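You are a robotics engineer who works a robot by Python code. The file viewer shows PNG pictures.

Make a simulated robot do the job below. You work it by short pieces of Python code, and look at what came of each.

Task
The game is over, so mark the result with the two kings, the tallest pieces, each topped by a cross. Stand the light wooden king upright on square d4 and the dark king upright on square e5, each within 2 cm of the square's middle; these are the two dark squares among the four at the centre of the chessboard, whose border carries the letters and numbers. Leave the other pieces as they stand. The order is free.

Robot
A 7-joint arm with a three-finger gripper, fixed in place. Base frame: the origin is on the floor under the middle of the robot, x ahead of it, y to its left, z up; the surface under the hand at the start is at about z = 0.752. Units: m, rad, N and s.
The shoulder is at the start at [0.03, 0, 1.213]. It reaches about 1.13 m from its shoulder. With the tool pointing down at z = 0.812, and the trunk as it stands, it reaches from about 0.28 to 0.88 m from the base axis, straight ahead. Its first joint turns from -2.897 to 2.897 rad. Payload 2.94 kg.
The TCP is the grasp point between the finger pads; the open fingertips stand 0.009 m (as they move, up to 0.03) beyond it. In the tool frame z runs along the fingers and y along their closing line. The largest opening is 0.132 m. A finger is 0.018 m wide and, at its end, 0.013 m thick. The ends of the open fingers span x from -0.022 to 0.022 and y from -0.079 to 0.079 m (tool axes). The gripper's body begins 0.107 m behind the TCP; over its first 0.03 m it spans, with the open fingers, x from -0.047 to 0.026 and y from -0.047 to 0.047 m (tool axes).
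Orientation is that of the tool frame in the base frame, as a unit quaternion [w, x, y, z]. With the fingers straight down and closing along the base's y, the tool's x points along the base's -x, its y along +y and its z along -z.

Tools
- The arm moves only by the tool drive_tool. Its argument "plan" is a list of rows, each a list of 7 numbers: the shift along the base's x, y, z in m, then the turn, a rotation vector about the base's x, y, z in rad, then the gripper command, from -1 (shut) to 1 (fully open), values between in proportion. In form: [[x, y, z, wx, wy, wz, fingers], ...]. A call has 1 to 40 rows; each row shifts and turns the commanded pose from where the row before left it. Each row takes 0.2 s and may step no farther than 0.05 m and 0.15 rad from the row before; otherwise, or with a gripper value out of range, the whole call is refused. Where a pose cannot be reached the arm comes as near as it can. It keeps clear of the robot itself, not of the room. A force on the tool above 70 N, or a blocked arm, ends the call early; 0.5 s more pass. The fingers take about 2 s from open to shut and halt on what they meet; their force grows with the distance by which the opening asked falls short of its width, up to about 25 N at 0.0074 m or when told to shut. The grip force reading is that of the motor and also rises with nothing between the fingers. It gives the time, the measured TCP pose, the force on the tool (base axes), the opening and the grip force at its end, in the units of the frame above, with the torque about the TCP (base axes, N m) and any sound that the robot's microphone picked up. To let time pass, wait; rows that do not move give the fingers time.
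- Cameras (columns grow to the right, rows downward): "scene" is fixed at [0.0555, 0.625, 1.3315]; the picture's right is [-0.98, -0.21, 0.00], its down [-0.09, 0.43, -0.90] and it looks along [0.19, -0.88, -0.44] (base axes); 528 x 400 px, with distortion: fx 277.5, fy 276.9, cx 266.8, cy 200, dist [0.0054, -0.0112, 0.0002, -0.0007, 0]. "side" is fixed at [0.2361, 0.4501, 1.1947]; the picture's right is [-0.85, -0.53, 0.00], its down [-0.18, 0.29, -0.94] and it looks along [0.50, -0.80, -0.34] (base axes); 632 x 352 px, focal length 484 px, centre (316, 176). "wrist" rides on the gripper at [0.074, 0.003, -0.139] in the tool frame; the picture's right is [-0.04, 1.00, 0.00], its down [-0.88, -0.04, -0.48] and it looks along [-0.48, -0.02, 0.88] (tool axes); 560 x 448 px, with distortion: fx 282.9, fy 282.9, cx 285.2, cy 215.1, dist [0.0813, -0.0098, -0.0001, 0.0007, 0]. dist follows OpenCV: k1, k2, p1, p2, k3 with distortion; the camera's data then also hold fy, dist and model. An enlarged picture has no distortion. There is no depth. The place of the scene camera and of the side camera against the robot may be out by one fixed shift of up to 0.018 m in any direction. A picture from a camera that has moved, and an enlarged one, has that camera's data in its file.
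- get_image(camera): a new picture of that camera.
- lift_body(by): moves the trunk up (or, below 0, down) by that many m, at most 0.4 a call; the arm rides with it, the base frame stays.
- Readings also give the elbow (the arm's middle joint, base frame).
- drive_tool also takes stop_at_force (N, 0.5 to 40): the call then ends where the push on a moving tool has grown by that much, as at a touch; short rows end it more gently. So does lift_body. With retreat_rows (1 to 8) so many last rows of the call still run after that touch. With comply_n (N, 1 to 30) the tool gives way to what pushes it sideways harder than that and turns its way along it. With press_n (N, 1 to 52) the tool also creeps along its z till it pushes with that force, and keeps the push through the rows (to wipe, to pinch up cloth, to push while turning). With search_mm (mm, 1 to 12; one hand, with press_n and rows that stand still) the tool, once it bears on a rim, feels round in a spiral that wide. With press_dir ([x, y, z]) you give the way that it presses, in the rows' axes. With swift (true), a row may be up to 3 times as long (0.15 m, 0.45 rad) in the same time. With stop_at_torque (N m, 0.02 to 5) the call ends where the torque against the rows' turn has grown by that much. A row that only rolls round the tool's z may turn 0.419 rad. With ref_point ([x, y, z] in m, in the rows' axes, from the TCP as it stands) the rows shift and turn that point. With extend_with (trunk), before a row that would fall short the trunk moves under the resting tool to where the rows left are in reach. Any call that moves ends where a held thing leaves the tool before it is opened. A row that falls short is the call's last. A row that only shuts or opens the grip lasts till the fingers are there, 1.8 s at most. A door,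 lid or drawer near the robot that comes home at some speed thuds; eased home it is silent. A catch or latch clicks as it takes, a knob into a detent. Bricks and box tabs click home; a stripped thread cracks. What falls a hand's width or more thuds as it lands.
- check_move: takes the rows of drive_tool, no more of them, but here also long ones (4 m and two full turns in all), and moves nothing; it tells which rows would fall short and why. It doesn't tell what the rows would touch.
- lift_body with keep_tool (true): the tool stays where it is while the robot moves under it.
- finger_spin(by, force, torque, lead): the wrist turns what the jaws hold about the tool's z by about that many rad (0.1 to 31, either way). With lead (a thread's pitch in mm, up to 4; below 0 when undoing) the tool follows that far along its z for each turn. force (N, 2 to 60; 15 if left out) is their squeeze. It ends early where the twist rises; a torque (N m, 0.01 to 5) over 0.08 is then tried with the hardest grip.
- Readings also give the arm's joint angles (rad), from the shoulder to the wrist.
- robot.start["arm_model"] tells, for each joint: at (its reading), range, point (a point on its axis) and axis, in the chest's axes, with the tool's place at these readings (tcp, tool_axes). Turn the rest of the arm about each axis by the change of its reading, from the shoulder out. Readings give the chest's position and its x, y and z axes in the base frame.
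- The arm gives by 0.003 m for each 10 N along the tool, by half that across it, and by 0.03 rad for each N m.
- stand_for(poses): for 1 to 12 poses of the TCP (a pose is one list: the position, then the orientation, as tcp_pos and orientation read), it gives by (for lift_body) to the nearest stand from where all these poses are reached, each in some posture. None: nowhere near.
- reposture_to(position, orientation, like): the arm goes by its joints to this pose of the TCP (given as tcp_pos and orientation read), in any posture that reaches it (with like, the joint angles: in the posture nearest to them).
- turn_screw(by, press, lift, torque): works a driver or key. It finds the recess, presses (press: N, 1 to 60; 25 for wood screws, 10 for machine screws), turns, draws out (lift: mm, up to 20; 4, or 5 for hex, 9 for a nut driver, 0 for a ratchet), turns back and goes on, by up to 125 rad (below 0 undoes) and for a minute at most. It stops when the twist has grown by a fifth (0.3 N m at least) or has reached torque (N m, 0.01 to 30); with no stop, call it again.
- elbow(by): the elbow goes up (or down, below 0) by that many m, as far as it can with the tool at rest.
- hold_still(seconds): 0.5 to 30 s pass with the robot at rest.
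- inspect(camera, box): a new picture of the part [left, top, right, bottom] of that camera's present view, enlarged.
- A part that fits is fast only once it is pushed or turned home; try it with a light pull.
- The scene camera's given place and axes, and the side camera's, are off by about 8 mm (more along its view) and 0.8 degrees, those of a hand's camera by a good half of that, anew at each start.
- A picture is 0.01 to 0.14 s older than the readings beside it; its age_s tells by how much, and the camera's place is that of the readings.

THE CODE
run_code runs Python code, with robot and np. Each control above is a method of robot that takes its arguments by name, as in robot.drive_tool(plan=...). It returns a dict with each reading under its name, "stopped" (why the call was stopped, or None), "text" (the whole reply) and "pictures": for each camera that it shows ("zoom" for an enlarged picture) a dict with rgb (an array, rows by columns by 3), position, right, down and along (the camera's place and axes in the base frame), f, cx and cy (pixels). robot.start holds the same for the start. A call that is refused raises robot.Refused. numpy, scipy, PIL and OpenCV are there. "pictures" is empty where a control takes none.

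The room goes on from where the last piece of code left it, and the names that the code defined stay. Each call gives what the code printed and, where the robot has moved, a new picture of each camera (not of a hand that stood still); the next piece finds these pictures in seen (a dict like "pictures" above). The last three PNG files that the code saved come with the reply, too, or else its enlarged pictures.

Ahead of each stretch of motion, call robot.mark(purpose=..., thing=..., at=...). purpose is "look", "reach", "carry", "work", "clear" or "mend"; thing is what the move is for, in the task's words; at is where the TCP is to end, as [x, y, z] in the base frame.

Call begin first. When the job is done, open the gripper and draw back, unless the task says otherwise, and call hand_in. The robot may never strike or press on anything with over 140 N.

Request:
begin()

```text
The code runs in /workdir/runs/start0.
t: 0.0
tcp_pos: [0.6399, 0.0359, 1.0214]
orientation: [-0.001, 0.0, 1.0, -0.001]
ft_force: [-0.8, 0.5, 0.0]
torque: [0.02, 0.02, 0.01]
opening: 0.1319
grasp_force: 0.0
joint angles: [-0.056, 0.333, 0.531, 1.44, 0.0, 0.834, 0.056]
elbow: [0.2978, 0.0161, 1.5398]
trunk travel left (down, up): [-0.277, 0.263]
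chest position: [0.0058, 0.0029, 1.2122]
chest axes: [[1.0, 0.0002, -0.0052], [-0.0002, 1.0, -0.0012], [0.0052, 0.0012, 1.0]]
at 0 s; pictures: scene, wrist, side
```

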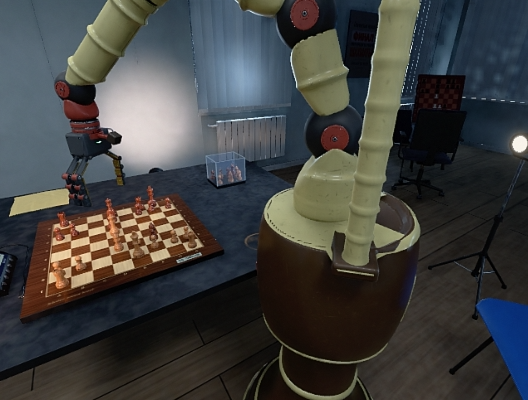

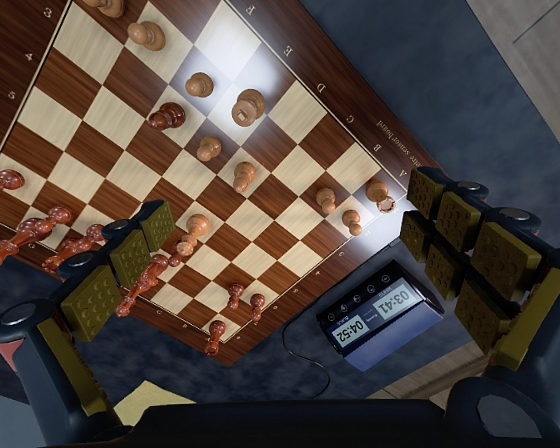

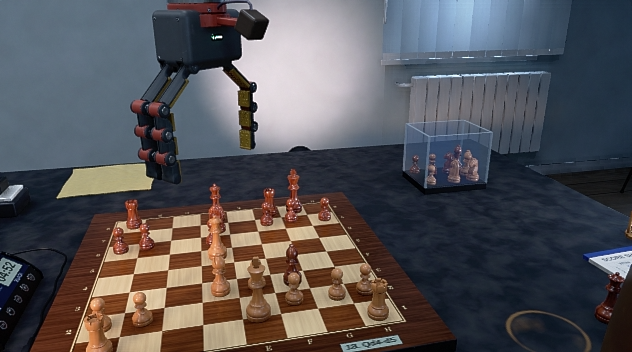

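```python
from PIL import Image
import cv2
print(robot.start.keys())
for k,p in robot.start['pictures'].items():
    print(k,{a:b for a,b in p.items() if a!='rgb'})
print(robot.start['arm_model'])
r=robot.inspect(camera='side',box=[40,150,460,352])
print(r['text'])
print({k:{a:b for a,b in p.items() if a!='rgb'} for k,p in r['pictures'].items()}, r['pictures']['zoom']['rgb'].shape)
zs=r['pictures']['zoom']
r=robot.inspect(camera='scene',box=[10,170,230,330]); zc=r['pictures']['zoom']
r=robot.inspect(camera='wrist',box=[0,0,440,380]); zw=r['pictures']['zoom']
```

```text
dict_keys(['stopped', 'text', 't', 'tcp_pos', 'orientation', 'ft_force', 'torque', 'opening', 'grasp_force', 'joint angles', 'elbow', 'trunk travel left (down, up)', 'chest position', 'chest axes', 'pictures', 'arm_model'])
scene {'position': array([0.0555, 0.625 , 1.3315]), 'right': array([-0.9768, -0.2144,  0.    ]), 'down': array([-0.0939,  0.428 , -0.8989]), 'along': array([ 0.1927, -0.878 , -0.4382]), 'f': 277.5, 'cx': 266.8, 'cy': 200.0, 'fy': 276.9, 'dist': array([ 0.0054, -0.0112,  0.0002, -0.0007,  0.    ]), 'model': 'radial', 'age_s': 0.071}
wrist {'position': array([0.5677, 0.039 , 1.16  ]), 'right': array([ 0.0436,  0.9991, -0.001 ]), 'down': array([ 0.8796, -0.038 ,  0.4742]), 'along': array([ 0.4737, -0.0215, -0.8804]), 'f': 282.9, 'cx': 285.2, 'cy': 215.1, 'fy': 282.9, 'dist': array([ 0.0813, -0.0098, -0.0001,  0.0007,  0.    ]), 'model': 'radial', 'age_s': 0.038}
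side {'position': array([0.2361, 0.4501, 1.1947]), 'right': array([-0.8507, -0.5257,  0.    ]), 'down': array([-0.1767,  0.286 , -0.9418]), 'along': array([ 0.4951, -0.8012, -0.3362]), 'f': 483.6, 'cx': 316.0, 'cy': 176.0, 'age_s': 0.091}
{'at': [-0.0562, 0.33301, 0.52988, 1.4399, -0.00017, 0.83462, 0.05603], 'range': [[-2.86234, 2.86234], [-1.46608, 2.05949], [-0.45379, 1.65806], [0.03491, 2.56563], [-2.86234, 2.86234], [-2.00713, 2.00713], [-3.00197, 3.00197]], 'point': [[0.0247, -0.0013, -0.1768], [0.0237, -0.0015, 0.0012], [0.0956, 0.0024, 0.2129], [0.2916, 0.0133, 0.3277], [0.4178, 0.0205, 0.271], [0.6272, 0.0324, 0.0845], [0.6278, 0.0325, 0.0145]], 'axis': [[0.0052, 0.0012, -1.0], [-0.0562, 0.9984, 0.0009], [-0.0562, 0.9984, 0.0009], [-0.0562, 0.9984, 0.0009], [0.7461, 0.0426, -0.6645], [-0.0563, 0.9984, 0.0008], [0.0093, 0.0014, -1.0]], 'slides': [False, False, False, False, False, False, False], 'tcp': [0.6297, 0.0328, -0.1835], 'tool_axes': [[-1.0, -0.0002, -0.0093], [-0.0002, 1.0, 0.0014], [0.0093, 0.0014, -1.0]]}
1.50 times; it has an f, cx and cy of its own
{'zoom': {'position': array([0.2361, 0.4501, 1.1947]), 'right': array([-0.8507, -0.5257,  0.    ]), 'down': array([-0.1767,  0.286 , -0.9418]), 'along': array([ 0.4951, -0.8012, -0.3362]), 'f': 727.6, 'cx': 415.3, 'cy': 87.2, 'age_s': 0.091}} (352, 632, 3)
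at 0 s; pictures: 002_zoom.png, 003_zoom.png, 004_zoom.png
```

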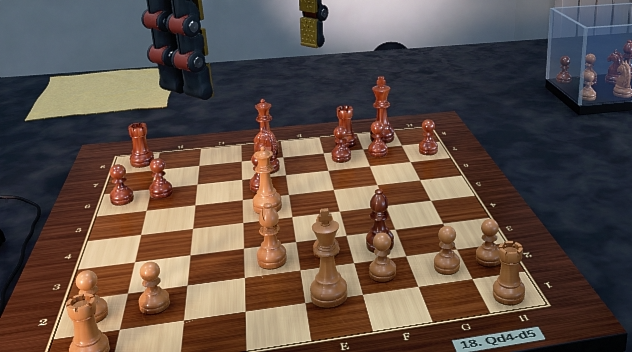

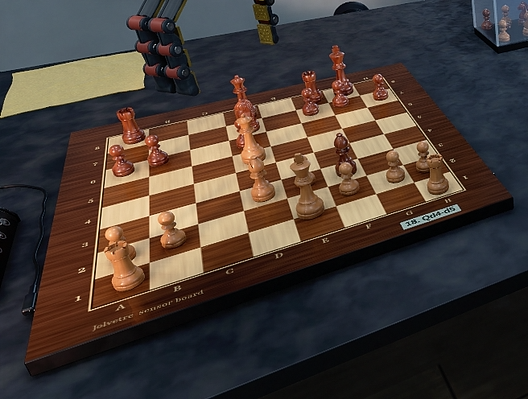

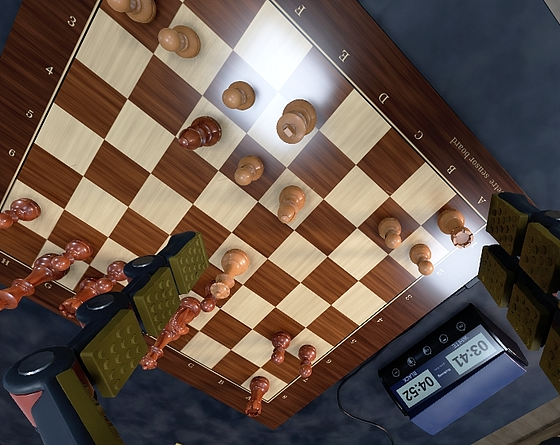

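```python
r=robot.inspect(camera='side',box=[180,160,340,250]); z1=r['pictures']['zoom']
r=robot.inspect(camera='side',box=[160,210,380,332]); z2=r['pictures']['zoom']
r=robot.inspect(camera='scene',box=[85,180,195,265]); z3=r['pictures']['zoom']
for n,z in zip('123',(z1,z2,z3)):
    Image.fromarray(z['rgb']).resize((z['rgb'].shape[1]*2,z['rgb'].shape[0]*2),Image.LANCZOS).save(f'z{n}.png')
```

```text
at 0 s; pictures: z1.png, z2.png, z3.png
```

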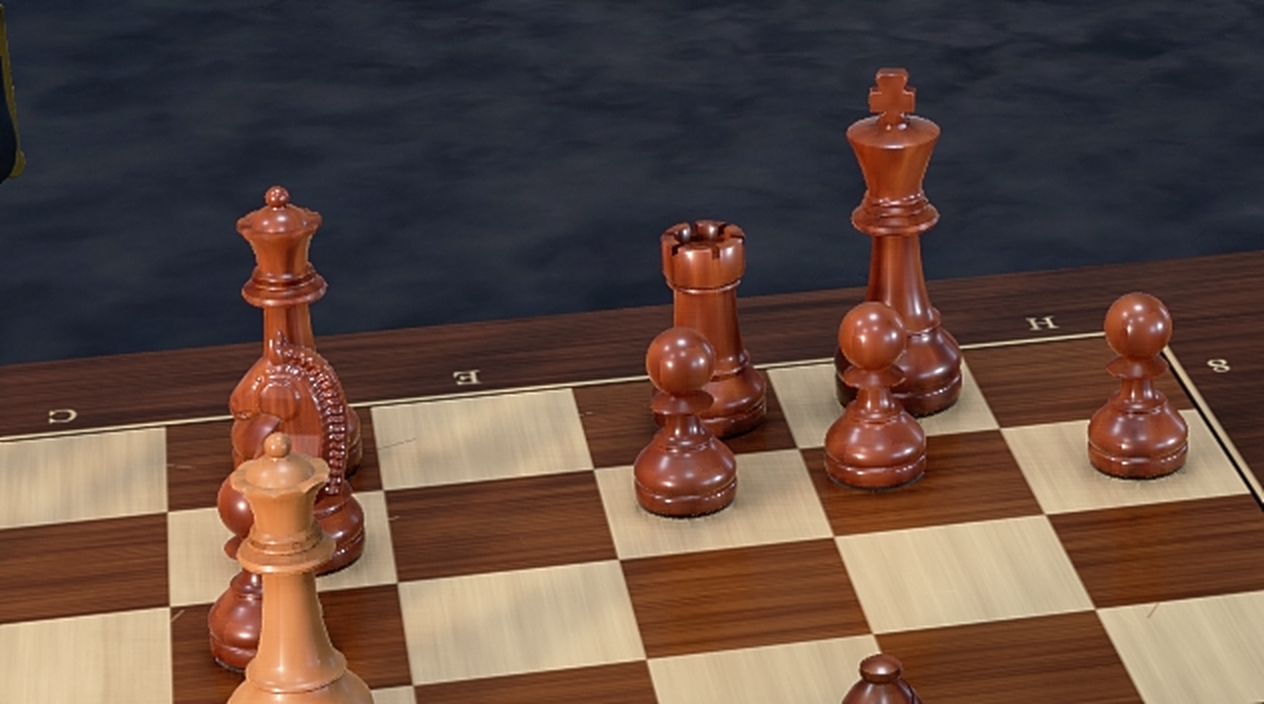

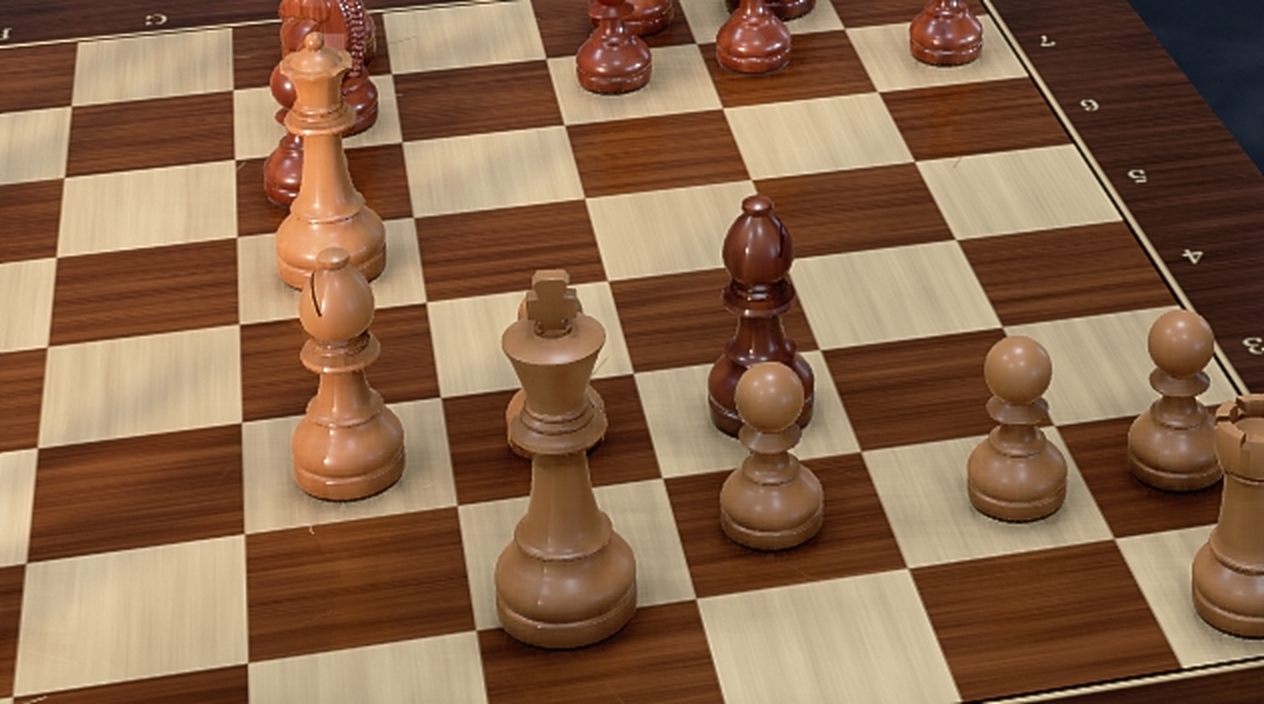

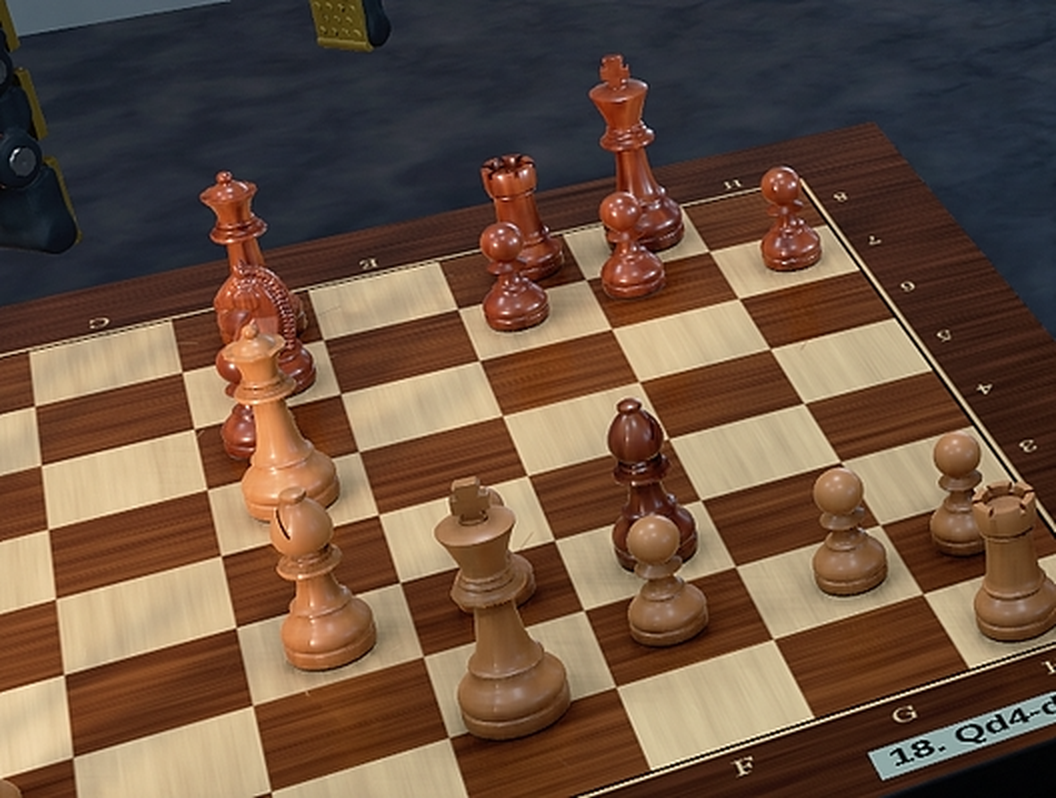

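```python
from scipy.optimize import least_squares
from scipy.spatial.transform import Rotation as Rot
def ray(p,u,v):
    d=p['right']*(u-p['cx'])/p['f']+p['down']*(v-p['cy'])/p.get('fy',p['f'])+p['along']
    return d/np.linalg.norm(d)
def bp(p,u,v,z):
    d=ray(p,u,v); t=(z-p['position'][2])/d[2]; return p['position']+t*d
def proj(p,X):
    X=np.atleast_2d(X)-p['position']
    zz=X@p['along']
    return np.c_[p['cx']+p['f']*(X@p['right'])/zz,p['cy']+p.get('fy',p['f'])*(X@p['down'])/zz]
pts={(4,2):(458,506),(3,2):(245,535),(5,2):(664,479),(6,2):(862,452),(5,1):(696,600),(4,4):(427,302),(5,5):(585,199),(6,6):(723,108)}
for k,(u,v) in pts.items(): print(k,bp(z2,u/2,v/2,0.752).round(4))
pts3={(4,2):(426,657),(3,2):(252,708),(5,1):(617,686),(4,4):(381,515),(5,5):(503,415),(6,6):(613,329)}
for k,(u,v) in pts3.items(): print(k,bp(z3,u/2,v/2,0.752).round(4))
r=robot.inspect(camera='wrist',box=[60,20,340,244]); w1=r['pictures']['zoom']
r=robot.inspect(camera='wrist',box=[0,140,200,300]); w2=r['pictures']['zoom']
def save2(z,n,s=2):
    Image.fromarray(z['rgb']).resize((z['rgb'].shape[1]*s,z['rgb'].shape[0]*s),Image.LANCZOS).save(n)
save2(w1,'w1.png');save2(w2,'w2.png')
```

```text
(4, 2) [ 0.6876 -0.0488  0.752 ]
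(3, 2) [ 0.728  -0.0075  0.752 ]
(5, 2) [ 0.6467 -0.0897  0.752 ]
(6, 2) [ 0.6065 -0.1307  0.752 ]
(5, 1) [ 0.6061 -0.0484  0.752 ]
(4, 4) [ 0.7692 -0.1305  0.752 ]
(5, 5) [ 0.7694 -0.2119  0.752 ]
(6, 6) [ 0.7701 -0.2943  0.752 ]
(4, 2) [ 0.6924 -0.0457  0.752 ]
(3, 2) [ 0.7337 -0.0053  0.752 ]
(5, 1) [ 0.6129 -0.0451  0.752 ]
(4, 4) [ 0.7721 -0.126   0.752 ]
(5, 5) [ 0.7727 -0.2059  0.752 ]
(6, 6) [ 0.771  -0.2841  0.752 ]
at 0 s; pictures: w1.png, w2.png
```

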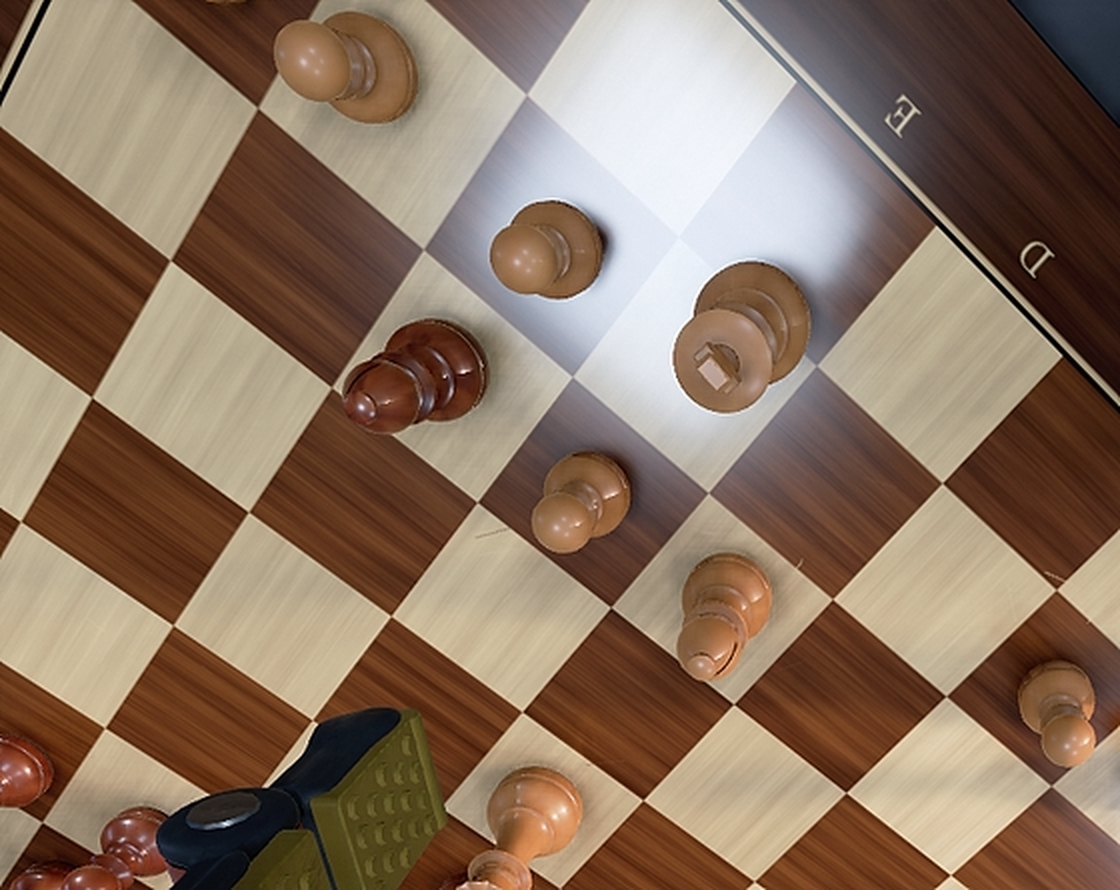

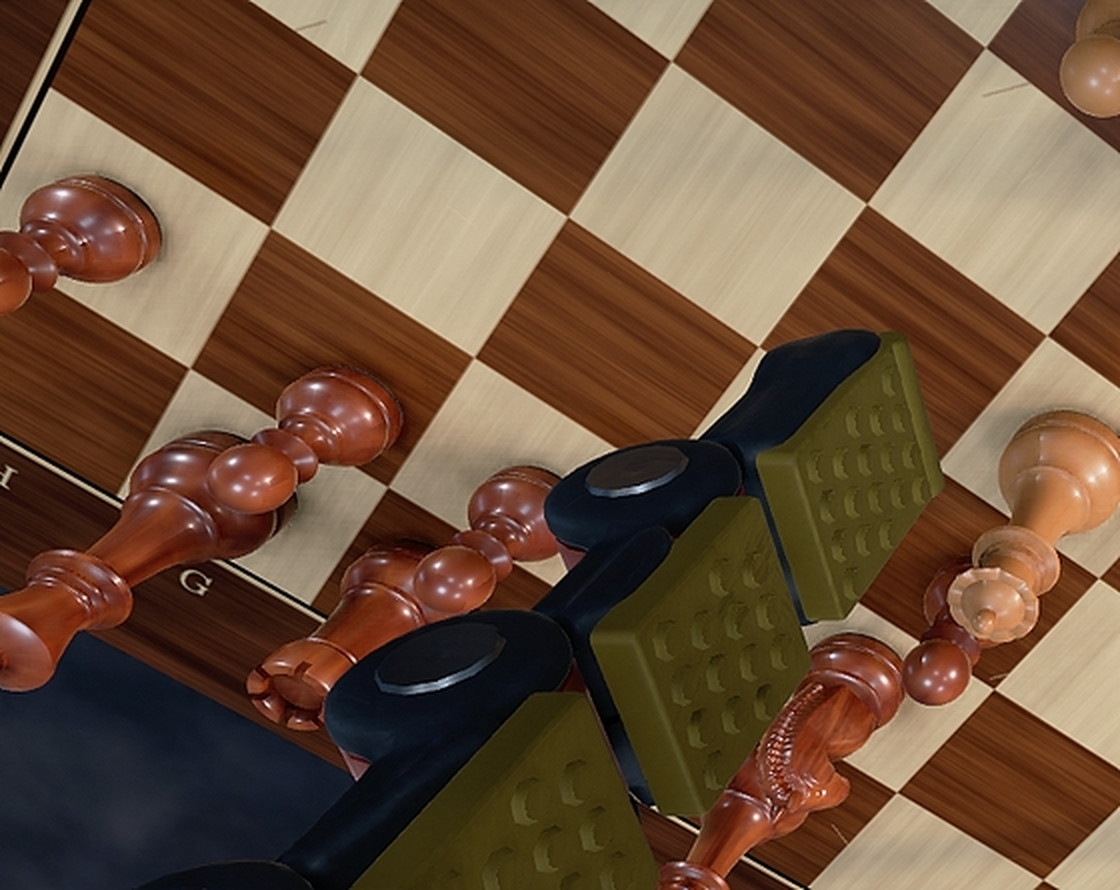

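```python
def corners(z,H,win=5):
    g=cv2.cvtColor(z['rgb'],cv2.COLOR_RGB2GRAY)
    gf=cv2.GaussianBlur(g,(0,0),0.8).astype(float)
    out={}
    for it in range(2):
        out={}
        for i in range(1,8):
            for j in range(1,8):
                q=cv2.perspectiveTransform(np.array([[[i,j]]],float),H)[0,0]
                if not(10<q[0]<g.shape[1]-10 and 10<q[1]<g.shape[0]-10): continue
                # check quadrants
                ok=True; L=[];D=[]
                for a,b in((1,1),(-1,-1),(1,-1),(-1,1)):
                    for da,db in((.12,.12),(.2,.1),(.1,.2),(.2,.2)):
                        s=cv2.perspectiveTransform(np.array([[[i+a*da,j+b*db]]],float),H)[0,0]
                        x,y=int(round(s[0])),int(round(s[1]))
                        if not(0<=x<g.shape[1] and 0<=y<g.shape[0]): ok=False;continue
                        (D if ((a*b>0)==((i+j)%2==0)) else L).append(gf[y,x])
                if not ok or min(L)-max(D)<35 or np.ptp(L)>35 or np.ptp(D)>35: continue
                c=cv2.cornerSubPix(g,np.array([[q]],np.float32),(win,win),(-1,-1),(3,50,0.001))[0,0]
                if np.linalg.norm(c-q)<3: out[(i,j)]=c
        K=np.array(list(out.keys()),float);V=np.array(list(out.values()),float)
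        H,m=cv2.findHomography(K,V,cv2.RANSAC,0.7)
    out={k:v for (k,v),mm in zip(out.items(),m.ravel()) if mm}
    return out,H
def Hfrom(pts,s=2): return cv2.findHomography(np.array(list(pts.keys()),float),np.array(list(pts.values()),float)/s)[0]
def Kmat(z): return np.array([[z['f'],0,z['cx']],[0,z.get('fy',z['f']),z['cy']],[0,0,1]])
def transfer(H,a,b): return Kmat(b)@np.linalg.inv(Kmat(a))@H
ptsw={(4,2):(709,493),(5,2):(572,377),(6,2):(424,249),(4,3):(611,607),(4,4):(524,712),(3,2):(834,599),(7,4):(92,397),(2,3):(847,792)}
obs=[]
for cam,z0,p0,zl in(('side',z2,pts,[z2,zs]),('scene',z3,pts3,[z3,zc]),('wrist',w1,ptsw,[w1,zw])):
    o,H=corners(z0,Hfrom(p0))
    for z in zl:
        o,H2=corners(z,transfer(H,z0,z),4)
        print(cam,len(o),{k:z[k] for k in('f','cx','cy')},z.get('fy'))
        obs.append((cam,z,o))
def bw(b,u,v,h=0):
    c,s=np.cos(b[3]),np.sin(b[3])
    u=np.asarray(u,float)-4;v=np.asarray(v,float)-4
    return np.stack([b[0]+b[4]*(c*u-s*v),b[1]+b[4]*(s*u+c*v),b[2]+h+0*u],-1)
def corr(z,e):
    R=Rot.from_rotvec(e[3:]).as_matrix()
    o=dict(z);o['position']=z['position']+e[:3]
    for k in('right','down','along'):o[k]=R@z[k]
    return o
idx={'side':0,'scene':1,'wrist':2}
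def res(x,off=0.0):
    b=x[:5];r=[]
    for cam,z,o in obs:
        e=x[5+6*idx[cam]:11+6*idx[cam]].copy()
        if cam!='wrist': e[:3]+=x[23:26]
        K=np.array(list(o.keys()));V=np.array(list(o.values()))
        r.append(((proj(corr(z,e),bw(b,K[:,0],K[:,1]))-V-off)/0.3).ravel())
    for cam in idx:
        e=x[5+6*idx[cam]:11+6*idx[cam]]; s=0.55 if cam=='wrist' else 1
        r.append(e[:3]/(0.005*s));r.append(e[3:]/(0.008*s))
    r.append(x[23:26]/0.008)
    return np.concatenate(r)
x0=np.zeros(26);x0[:5]=[0.77,-0.13,0.752,np.radians(-135),0.057]
for off in(0,0.5):
    s=least_squares(res,x0,args=(off,));print(s.cost,s.x[:5],np.degrees(s.x[3]));print(s.x[5:23].reshape(3,6).round(4),s.x[23:])
    print(np.sqrt(np.diag(np.linalg.inv(s.jac.T@s.jac)))[:5])
```

```text
side 24 {'f': 1389.1, 'cx': 448.1, 'cy': -96.9} None
side 28 {'f': 727.6, 'cx': 415.3, 'cy': 87.2} None
scene 25 {'f': 1302.4, 'cx': 858.1, 'cy': 93.8} None
scene 33 {'f': 661.6, 'cx': 615.5, 'cy': 79.3} None
wrist 15 {'f': 580.8, 'cx': 445.5, 'cy': 386.3} None
wrist 25 {'f': 343.9, 'cx': 340.8, 'cy': 250.4} None
54.48622410783615 [ 0.74228433 -0.10209367  0.77919062 -2.35837896  0.05425681] -135.12516091402236
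[[ 0.0019 -0.0026 -0.0013  0.0035 -0.0017 -0.002 ]
 [-0.001   0.0012  0.0027 -0.0065  0.0095  0.0011]
 [-0.0003  0.0004 -0.0004  0.0008 -0.0024  0.0002]] [ 0.00212074 -0.00351051  0.00352259]
[0.00375153 0.0035571  0.00540561 0.00335892 0.00065733]
19.71125848827819 [ 0.74220474 -0.10227818  0.77945491 -2.35795532  0.05427502] -135.10088796019033
[[ 0.0017 -0.0025 -0.0012  0.0035 -0.0021 -0.0013]
 [-0.001   0.0011  0.0027 -0.0067  0.0093  0.0016]
 [-0.0002  0.0004 -0.0005 -0.0007 -0.0013 -0.0002]] [ 0.00179008 -0.00372522  0.00401472]
[0.00375087 0.00355836 0.00540284 0.00335894 0.00065755]
at 0 s; pictures: none, as the robot has not moved
```

```python
X=s.x.copy()
r=robot.inspect(camera='scene',box=[5,285,85,345]); e1=r['pictures']['zoom']
r=robot.inspect(camera='side',box=[60,0,380,190]); g1=r['pictures']['zoom']
r=robot.inspect(camera='scene',box=[40,110,170,215]); g2=r['pictures']['zoom']
save2(e1,'e1.png');save2(g1,'g1.png');save2(g2,'g2.png')
```

```text
at 0 s; pictures: e1.png, g1.png, g2.png
```

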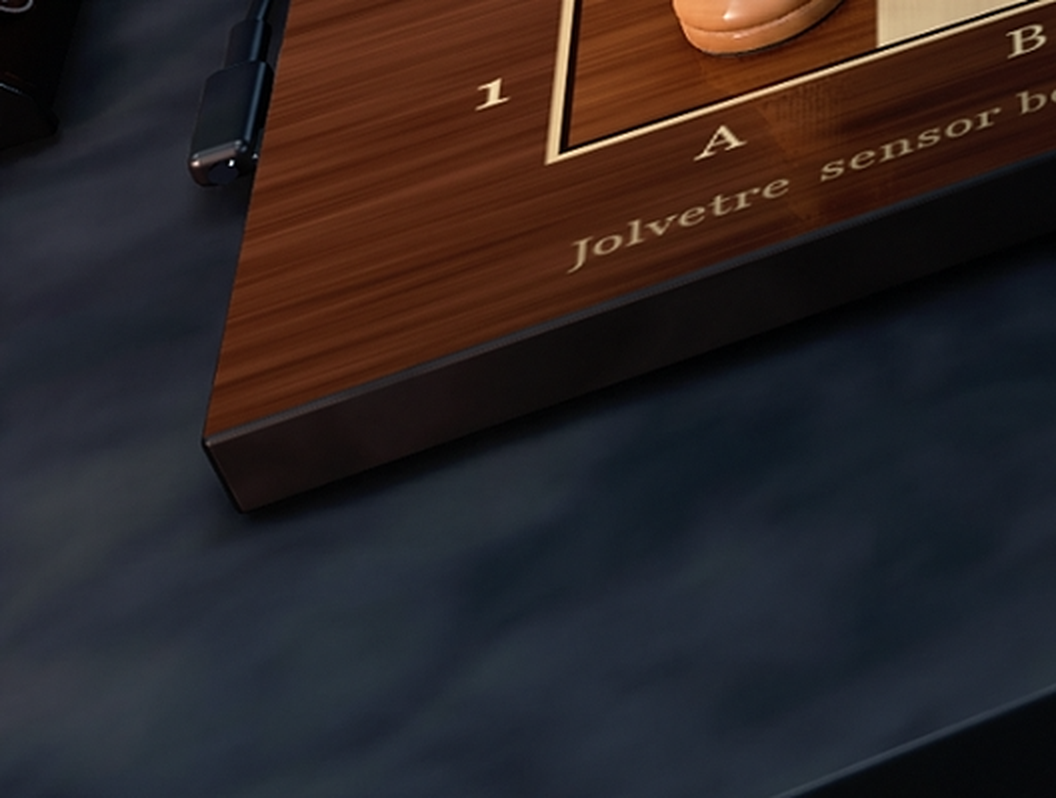

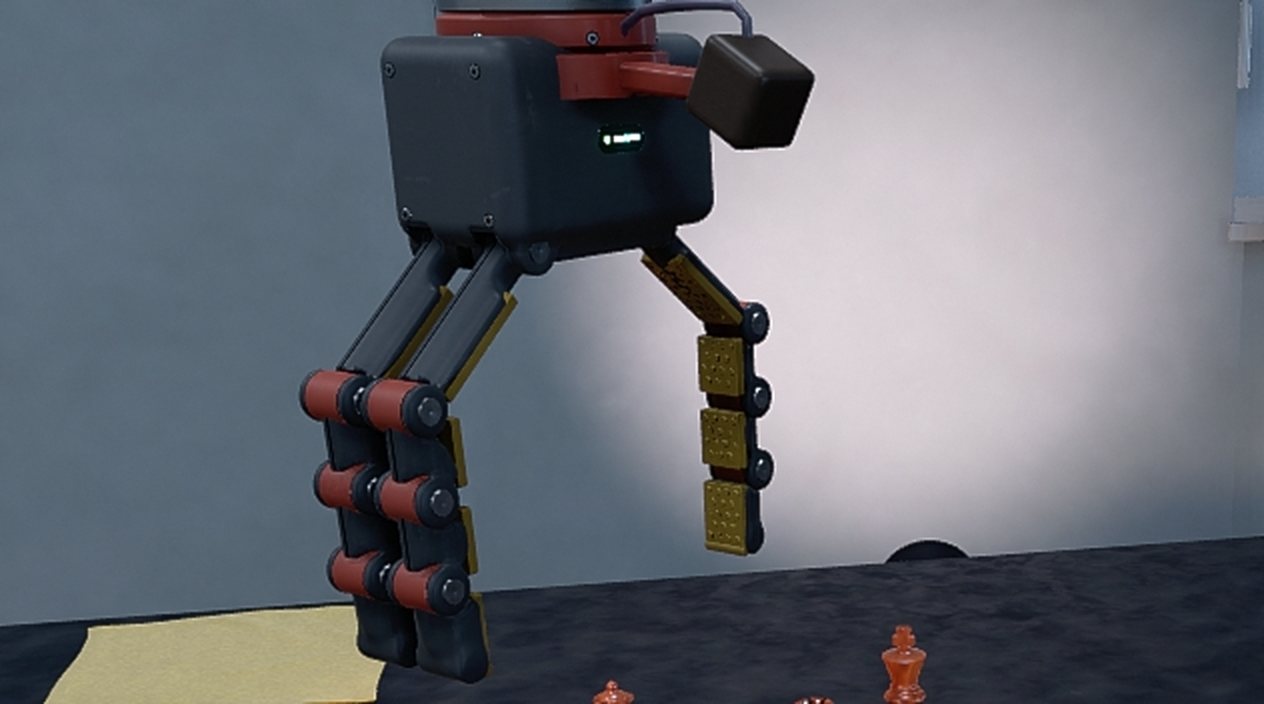

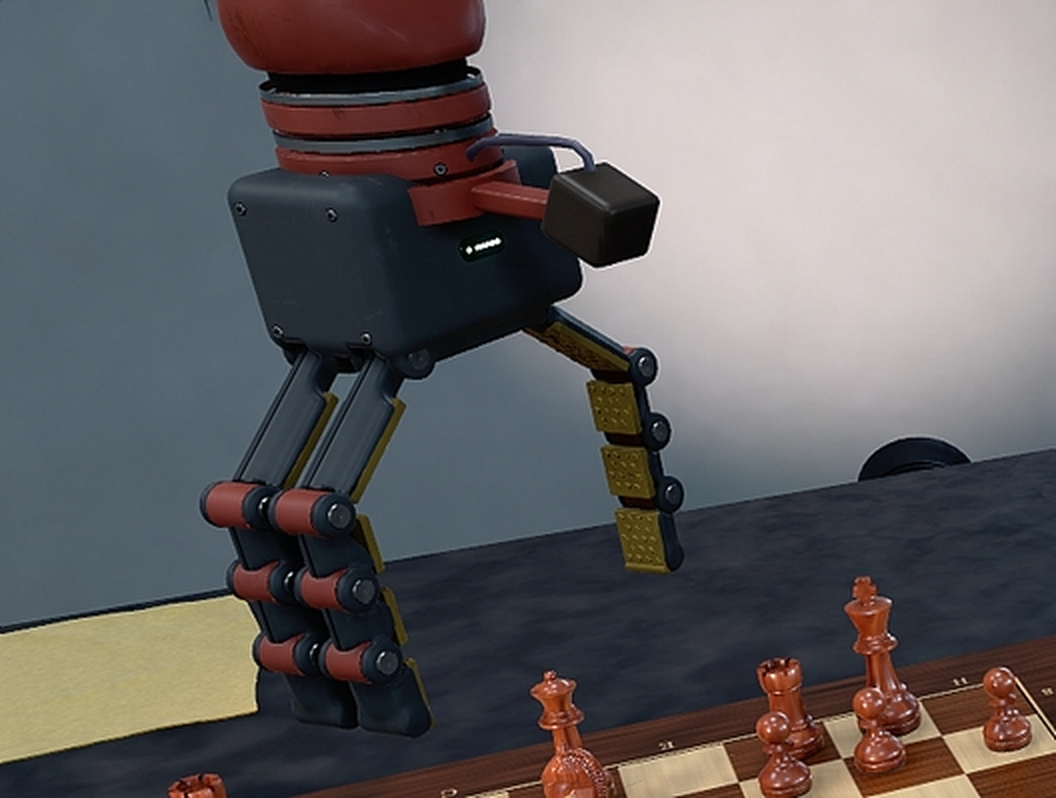

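```python
def cc(z,cam,x=None):
    x=X if x is None else x
    e=x[5+6*idx[cam]:11+6*idx[cam]].copy()
    if cam!='wrist': e[:3]+=x[23:26]
    return corr(z,e)
def height_on(p,u,v,xy):
    d=ray(p,u,v);o=p['position']; t=((xy-o[:2])@d[:2])/(d[:2]@d[:2]); q=o+t*d
    return q[2],np.cross(d[:2]/np.linalg.norm(d[:2]),xy-q[:2])
E=cc(e1,'scene');c=bp(E,205,440,X[2]);print(c,height_on(E,243,514,c[:2]))
def Rq(q): return Rot.from_quat([q[1],q[2],q[3],q[0]]).as_matrix()
R0=Rq(robot.start['orientation']);P0=np.array(robot.start['tcp_pos'])
tp=np.array([[0.009,-0.066,0.009],[-0.009,-0.066,0.009],[0.022,0.066,0.009],[0.022,0.079,0.009],[-0.022,0.079,0.009],[0.004,0.066,0.009],[-0.004,0.066,0.009],[-0.022,0.066,0.009]])
W=P0+tp@R0.T
print((proj(cc(g1,'side'),W)*2).round());print((proj(cc(g2,'scene'),W)*2).round());print((proj(cc(w2,'wrist'),W)*2).round())
r=robot.inspect(camera='wrist',box=[370,140,530,290]); w3=r['pictures']['zoom'];save2(w3,'w3.png')
print((proj(cc(w3,'wrist'),W)*2).round())
def tri(L):
    A=np.zeros((3,3));b=np.zeros(3)
    for p,u,v in L:
        d=ray(p,u/2,v/2);M=np.eye(3)-np.outer(d,d);A+=M;b+=M@p['position']
    q=np.linalg.solve(A,b)
    return q,[ (proj(p,q)[0]*2-[u,v]).round(1) for p,u,v in L]
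print('LK top',tri([(cc(z2,'side'),551,274),(cc(z3,'scene'),466,482),(cc(w1,'wrist'),713,375)]))
print('DK top',tri([(cc(z1,'side'),892,70),(cc(z3,'scene'),612,57)]))
print('LQ top',tri([(cc(z2,'side'),313,41),(cc(z3,'scene'),250,327),(cc(w2,'wrist'),985,619)]))
```

```text
[0.62039281 0.34438109 0.77945491] (np.float64(0.7414956090472816), array(-0.00029673))
[[752. 564.]
 [712. 556.]
 [502. 684.]
 [468. 698.]
 [364. 671.]
 [458. 673.]
 [440. 669.]
 [398. 658.]]
[[675. 580.]
 [635. 576.]
 [447. 733.]
 [417. 750.]
 [304. 736.]
 [401. 727.]
 [381. 725.]
 [336. 719.]]
[[ 895.  304.]
 [ 935.  458.]
 [2234.  124.]
 [2371.  118.]
 [2290.  511.]
 [2205.  296.]
 [2193.  367.]
 [2169.  516.]]
[[-1094.   324.]
 [-1051.   489.]
 [  334.   132.]
 [  481.   126.]
 [  394.   545.]
 [  304.   316.]
 [  291.   392.]
 [  265.   550.]]
LK top (array([ 0.6133413 , -0.00533791,  0.87285538]), [array([-0.3,  0.9]), array([-0.5, -0.4]), array([-0.5, -0.7])])
DK top (array([ 0.77196269, -0.32931714,  0.8763077 ]), [array([0.6, 0.6]), array([-0.4, -0.2])])
LQ top (array([ 0.77824191, -0.10165172,  0.85727901]), [array([ 2. , -2.5]), array([0. , 2.4]), array([1.3, 1.8])])
at 0 s; pictures: w3.png
```

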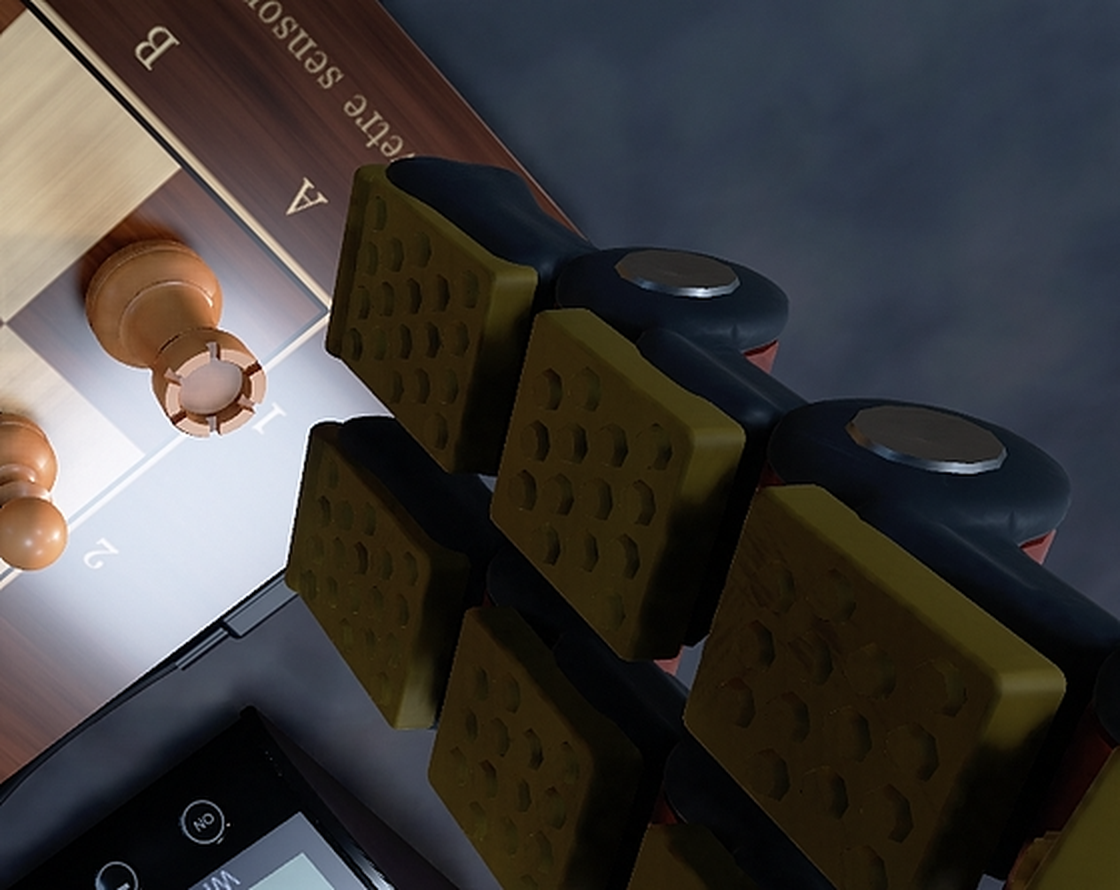

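```python
ft=[('side',g1,(0.009,-0.066),(746,555)),('side',g1,(-0.009,-0.066),(706,548)),('side',g1,(0.022,0.066),(490,676)),
('scene',g2,(0.009,-0.066),(668,573)),('scene',g2,(-0.009,-0.066),(626,570)),('scene',g2,(0.022,0.066),(435,727)),
('wrist',w2,(0.009,-0.066),(905,335)),('wrist',w2,(-0.009,-0.066),(944,490)),
('wrist',w3,(0.022,0.066),(357,167)),('wrist',w3,(0.004,0.066),(327,351)),('wrist',w3,(-0.004,0.066),(312,427)),('wrist',w3,(-0.022,0.066),(285,585))]
def res2(x):
    r=[res(x[:26],0.5)]
    for cam,z,t,uv in ft:
        W=P0+R0@np.array([t[0],t[1],x[26]])
        r.append((proj(cc(z,cam,x),W)[0]*2-uv)/2.5)
    r.append([(x[26]-0.009)/0.001])
    return np.concatenate(r)
s=least_squares(res2,np.r_[X,0.009]);X=s.x.copy()
print(s.cost,X[:5],np.degrees(X[3]));print(X[5:23].reshape(3,6).round(4),X[23:]);print(np.sqrt(np.diag(np.linalg.inv(s.jac.T@s.jac)))[:5]);print((s.fun[-25:]*2.5).round(1))
E=cc(e1,'scene');c=bp(E,205/2,438/2,X[2]);print(c,height_on(E,243/2,514/2,c[:2]))
LK=tri([(cc(z2,'side'),551,274),(cc(z3,'scene'),466,482),(cc(w1,'wrist'),713,375)]);print('LK',LK)
DK=tri([(cc(z1,'side'),892,70),(cc(z3,'scene'),612,57)]);print('DK',DK)
LQ=tri([(cc(z2,'side'),313,41),(cc(z3,'scene'),250,327),(cc(w2,'wrist'),985,619)]);print('LQ',LQ)
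r=robot.inspect(camera='side',box=[200,252,320,326]); k1=r['pictures']['zoom'];save2(k1,'k1.png')
r=robot.inspect(camera='side',box=[245,163,345,221]); k2=r['pictures']['zoom'];save2(k2,'k2.png')
r=robot.inspect(camera='wrist',box=[200,70,295,146]); k3=r['pictures']['zoom'];save2(k3,'k3.png')
```

```text
22.713948668448683 [ 0.73997068 -0.10336338  0.77724022 -2.35674953  0.05422794] -135.03180152024376
[[ 0.0013 -0.0027 -0.0015  0.0035 -0.0021 -0.0001]
 [-0.0014  0.0005  0.0023 -0.0068  0.0093  0.0028]
 [-0.0025 -0.0011 -0.0029 -0.0003 -0.0014  0.0011]] [-0.00026106 -0.00568097  0.00179283  0.008638  ]
[0.00072733 0.00068946 0.00154617 0.00155635 0.00020117]
[-2.1  1.3 -1.3  1.   1.5 -0.7 -1.7  1.2  0.1 -0.   0.4 -0.6 -1.3  0.3
  0.1 -0.4  1.   0.3 -1.2  0.2  0.6 -0.3 -0.  -0.7 -0.9]
[0.73955318 0.27893737 0.77724022] (np.float64(0.7571570226145651), array(-0.00024676))
LK (array([ 0.61111424, -0.0066963 ,  0.87053827]), [array([-0.3,  0.9]), array([-0.5, -0.4]), array([-0.4, -0.5])])
DK (array([ 0.77000982, -0.33021072,  0.87399147]), [array([0.6, 0.6]), array([-0.4, -0.2])])
LQ (array([ 0.77601934, -0.10274323,  0.85496159]), [array([ 2. , -2.5]), array([0. , 2.4]), array([1.3, 1.8])])
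at 0 s; pictures: k1.png, k2.png, k3.png
```

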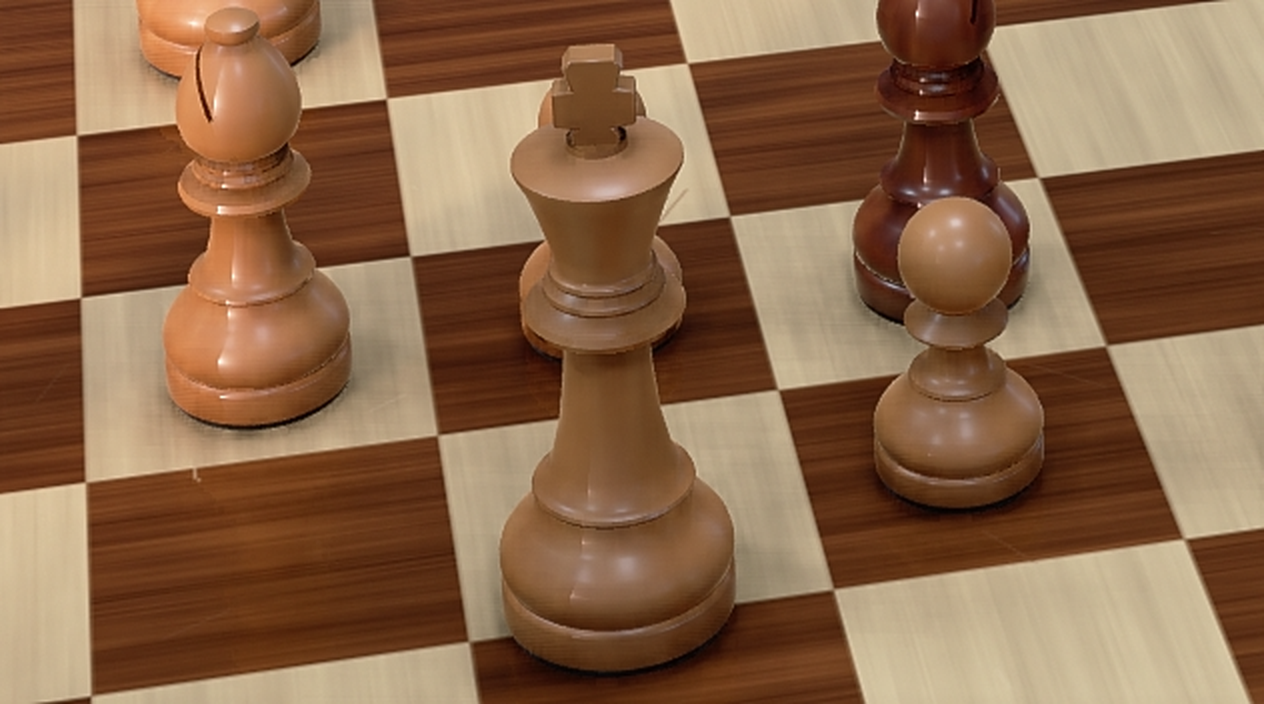

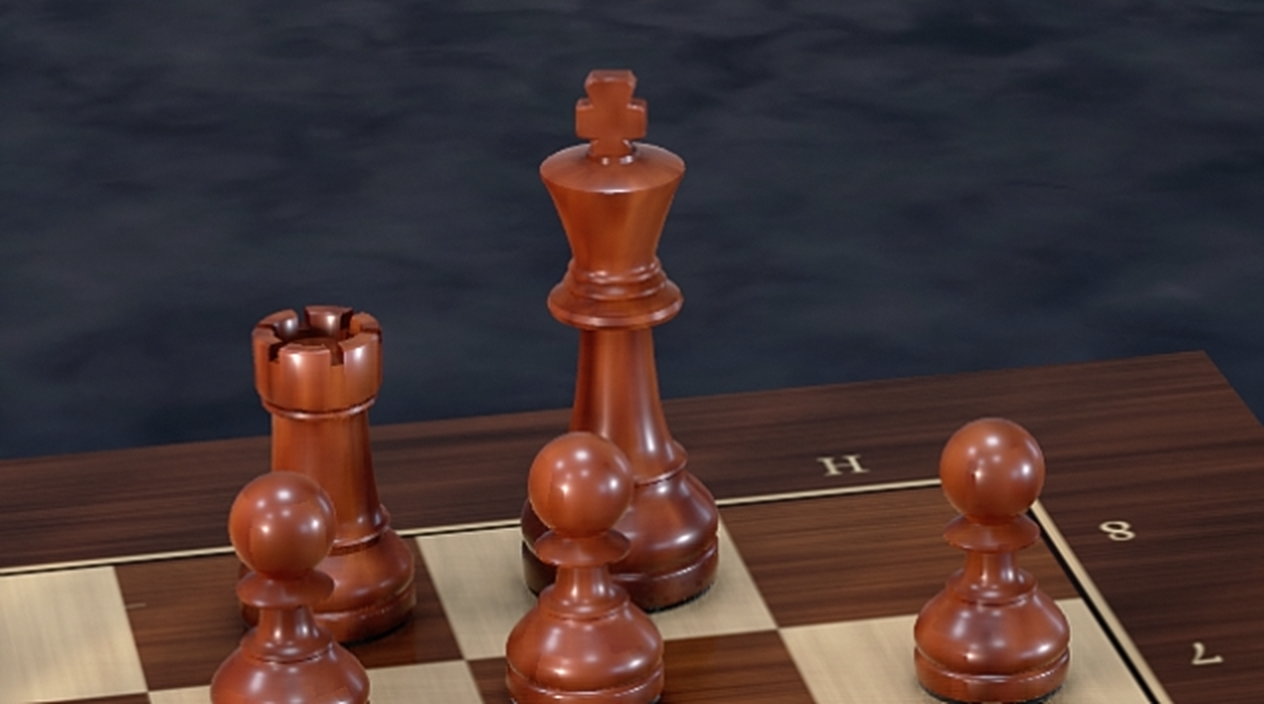

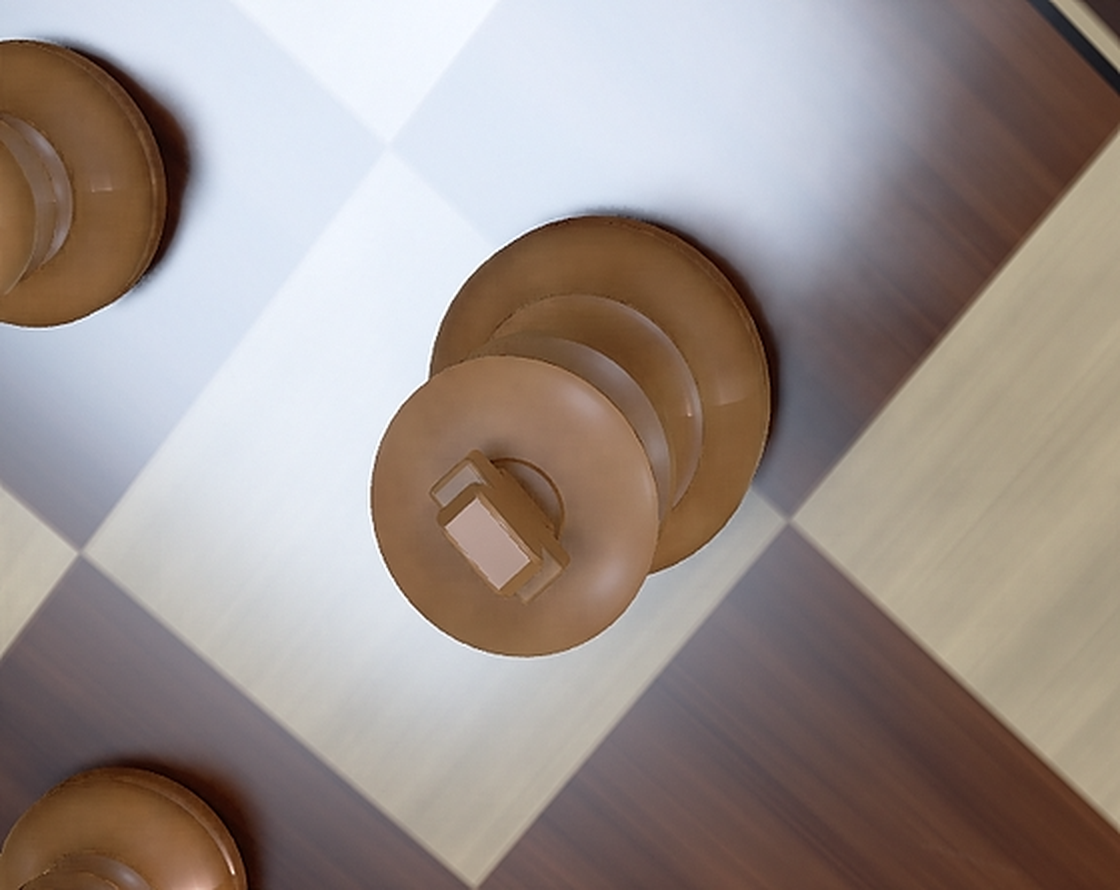

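```python
ZB=X[2]
def prof(p,xy,L):
    for n,(a,b) in L.items():
        h1,r1=height_on(p,a[0]/2,a[1]/2,xy);h2,r2=height_on(p,b[0]/2,b[1]/2,xy)
        print(n,'h',round((h1+h2)/2-ZB,4),'dia',round(abs(r1-r2),4),'off',round((r1+r2)/2,4))
print('crown',tri([(cc(k1,'side'),597,160),(cc(k3,'wrist'),515,506),(cc(z3,'scene'),475,524)]))
print('top',tri([(cc(k1,'side'),591,52),(cc(k3,'wrist'),487,543),(cc(z3,'scene'),466,482)]))
print('base wrist',bp(cc(k3,'wrist'),600/2,397/2,ZB+0.008))
prof(cc(k1,'side'),LK[0][:2],{'crown':((510,166),(684,154)),'collar':((524,309),(687,298)),'base':((500,558),(735,545)),'foot':((504,610),(735,597)),'neck':((562,360),(654,355))})
prof(cc(k2,'side'),DK[0][:2],{'top':((588,73),(636,72)),'crown':((540,171),(686,165)),'collar':((547,303),(684,298)),'foot':((523,575),(719,568))})
for z in (0.870,0.8705,0.871): print(bp(cc(k2,'side'),611/2,73/2,z), bp(cc(z3,'scene'),612/2,58/2,z))
def toboard(p):
    c,s_=np.cos(X[3]),np.sin(X[3]);d=(np.array(p[:2])-X[:2])/X[4]
    return np.array([c*d[0]+s_*d[1]+4,-s_*d[0]+c*d[1]+4])
P={}
P['Bd3']=tri([(cc(z2,'side'),331,257),(cc(z3,'scene'),291,494),(cc(w1,'wrist'),703,666)])
P['bf3']=tri([(cc(z2,'side'),757,203),(cc(z3,'scene'),629,405),(cc(w1,'wrist'),364,407)])
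P['Qd5']=LQ
P['rf8']=tri([(cc(z1,'side'),703,234),(cc(z3,'scene'),508,165),(cc(w2,'wrist'),293,695)])
P['pg7']=tri([(cc(z1,'side'),872,335),(cc(z3,'scene'),620,211),(cc(w2,'wrist'),252,478)])
P['pf7']=tri([(cc(z1,'side'),680,360),(cc(z3,'scene'),501,243),(cc(w2,'wrist'),455,579)])
P['Pf2']=tri([(cc(z2,'side'),769,397),(cc(z3,'scene'),654,540),(cc(w1,'wrist'),524,258)])
P['qd8']=tri([(cc(z1,'side'),277,196),(cc(z3,'scene'),224,179)])
P['LK']=LK;P['DK']=DK
for k,(q,e) in P.items(): print(k,q.round(4),'h',round(q[2]-ZB,4),toboard(q).round(2),e)
print('d4',bw(X,3.5,3.5),'e5',bw(X,4.5,4.5))
```

```text
crown (array([ 0.61087899, -0.00632703,  0.85383759]), [array([ 0.7, -2.3]), array([1.9, 1.7]), array([0.4, 1. ])])
top (array([ 0.61104696, -0.00656104,  0.87059798]), [array([1.5, 1.2]), array([0.9, 0.8]), array([-0.6, -0.4])])
base wrist [ 0.61065938 -0.00646386  0.78524022]
crown h 0.0761 dia 0.0248 off -0.0001
collar h 0.0523 dia 0.0235 off 0.0
base h 0.0101 dia 0.0346 off -0.0001
foot h 0.001 dia 0.0341 off -0.0002
neck h 0.0432 dia 0.0133 off -0.0001
top h 0.0968 dia 0.0081 off 0.0001
crown h 0.0798 dia 0.0248 off -0.0001
collar h 0.0557 dia 0.0234 off -0.0001
foot h 0.0052 dia 0.0341 off -0.0001
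[ 0.77669337 -0.33974788  0.87      ] [ 0.77516633 -0.33716621  0.87      ]
[ 0.77586316 -0.33854547  0.8705    ] [ 0.7743916  -0.33613838  0.8705    ]
[ 0.77503294 -0.33734306  0.871     ] [ 0.77361687 -0.33511054  0.871     ]
Bd3 [ 0.6974 -0.0231  0.8427] h 0.0655 [3.51 2.4 ] [array([ 1., -0.]), array([0.4, 0.2]), array([1., 1.])]
bf3 [ 0.6196 -0.1036  0.8432] h 0.0659 [5.57 2.43] [array([-0.5,  0.7]), array([-0.6, -0.1]), array([-1.1, -0.8])]
Qd5 [ 0.776  -0.1027  0.855 ] h 0.0777 [3.52 4.46] [array([ 2. , -2.5]), array([0. , 2.4]), array([1.3, 1.8])]
rf8 [ 0.808  -0.2962  0.8315] h 0.0543 [5.63 7.4 ] [array([0.7, 0.7]), array([-0.5, -0.3]), array([-0.2,  0.1])]
pg7 [ 0.7529 -0.2939  0.8159] h 0.0387 [6.31 6.65] [array([ 0.5, -0.3]), array([0.3, 0.1]), array([1.1, 0.7])]
pf7 [ 0.7848 -0.2545  0.8159] h 0.0387 [5.39 6.56] [array([0.1, 1.1]), array([ 0.7, -0.8]), array([1.5, 0.8])]
Pf2 [ 0.5879 -0.0625  0.8154] h 0.0382 [5.45 1.49] [array([1. , 0.2]), array([-0.2, -0.1]), array([0.7, 0.6])]
qd8 [ 0.8679 -0.2017  0.8614] h 0.0842 [3.61 6.95] [array([-0.4,  0. ]), array([0.2, 0.1])]
LK [ 0.6111 -0.0067  0.8705] h 0.0933 [4.42 1.06] [array([-0.3,  0.9]), array([-0.5, -0.4]), array([-0.4, -0.5])]
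DK [ 0.77   -0.3302  0.874 ] h 0.0968 [6.56 7.35] [array([0.6, 0.6]), array([-0.4, -0.2])]
d4 [ 0.73999196 -0.06501845  0.77724022] e5 [ 0.73994939 -0.14170832  0.77724022]
at 0 s; pictures: none, as the robot has not moved
```

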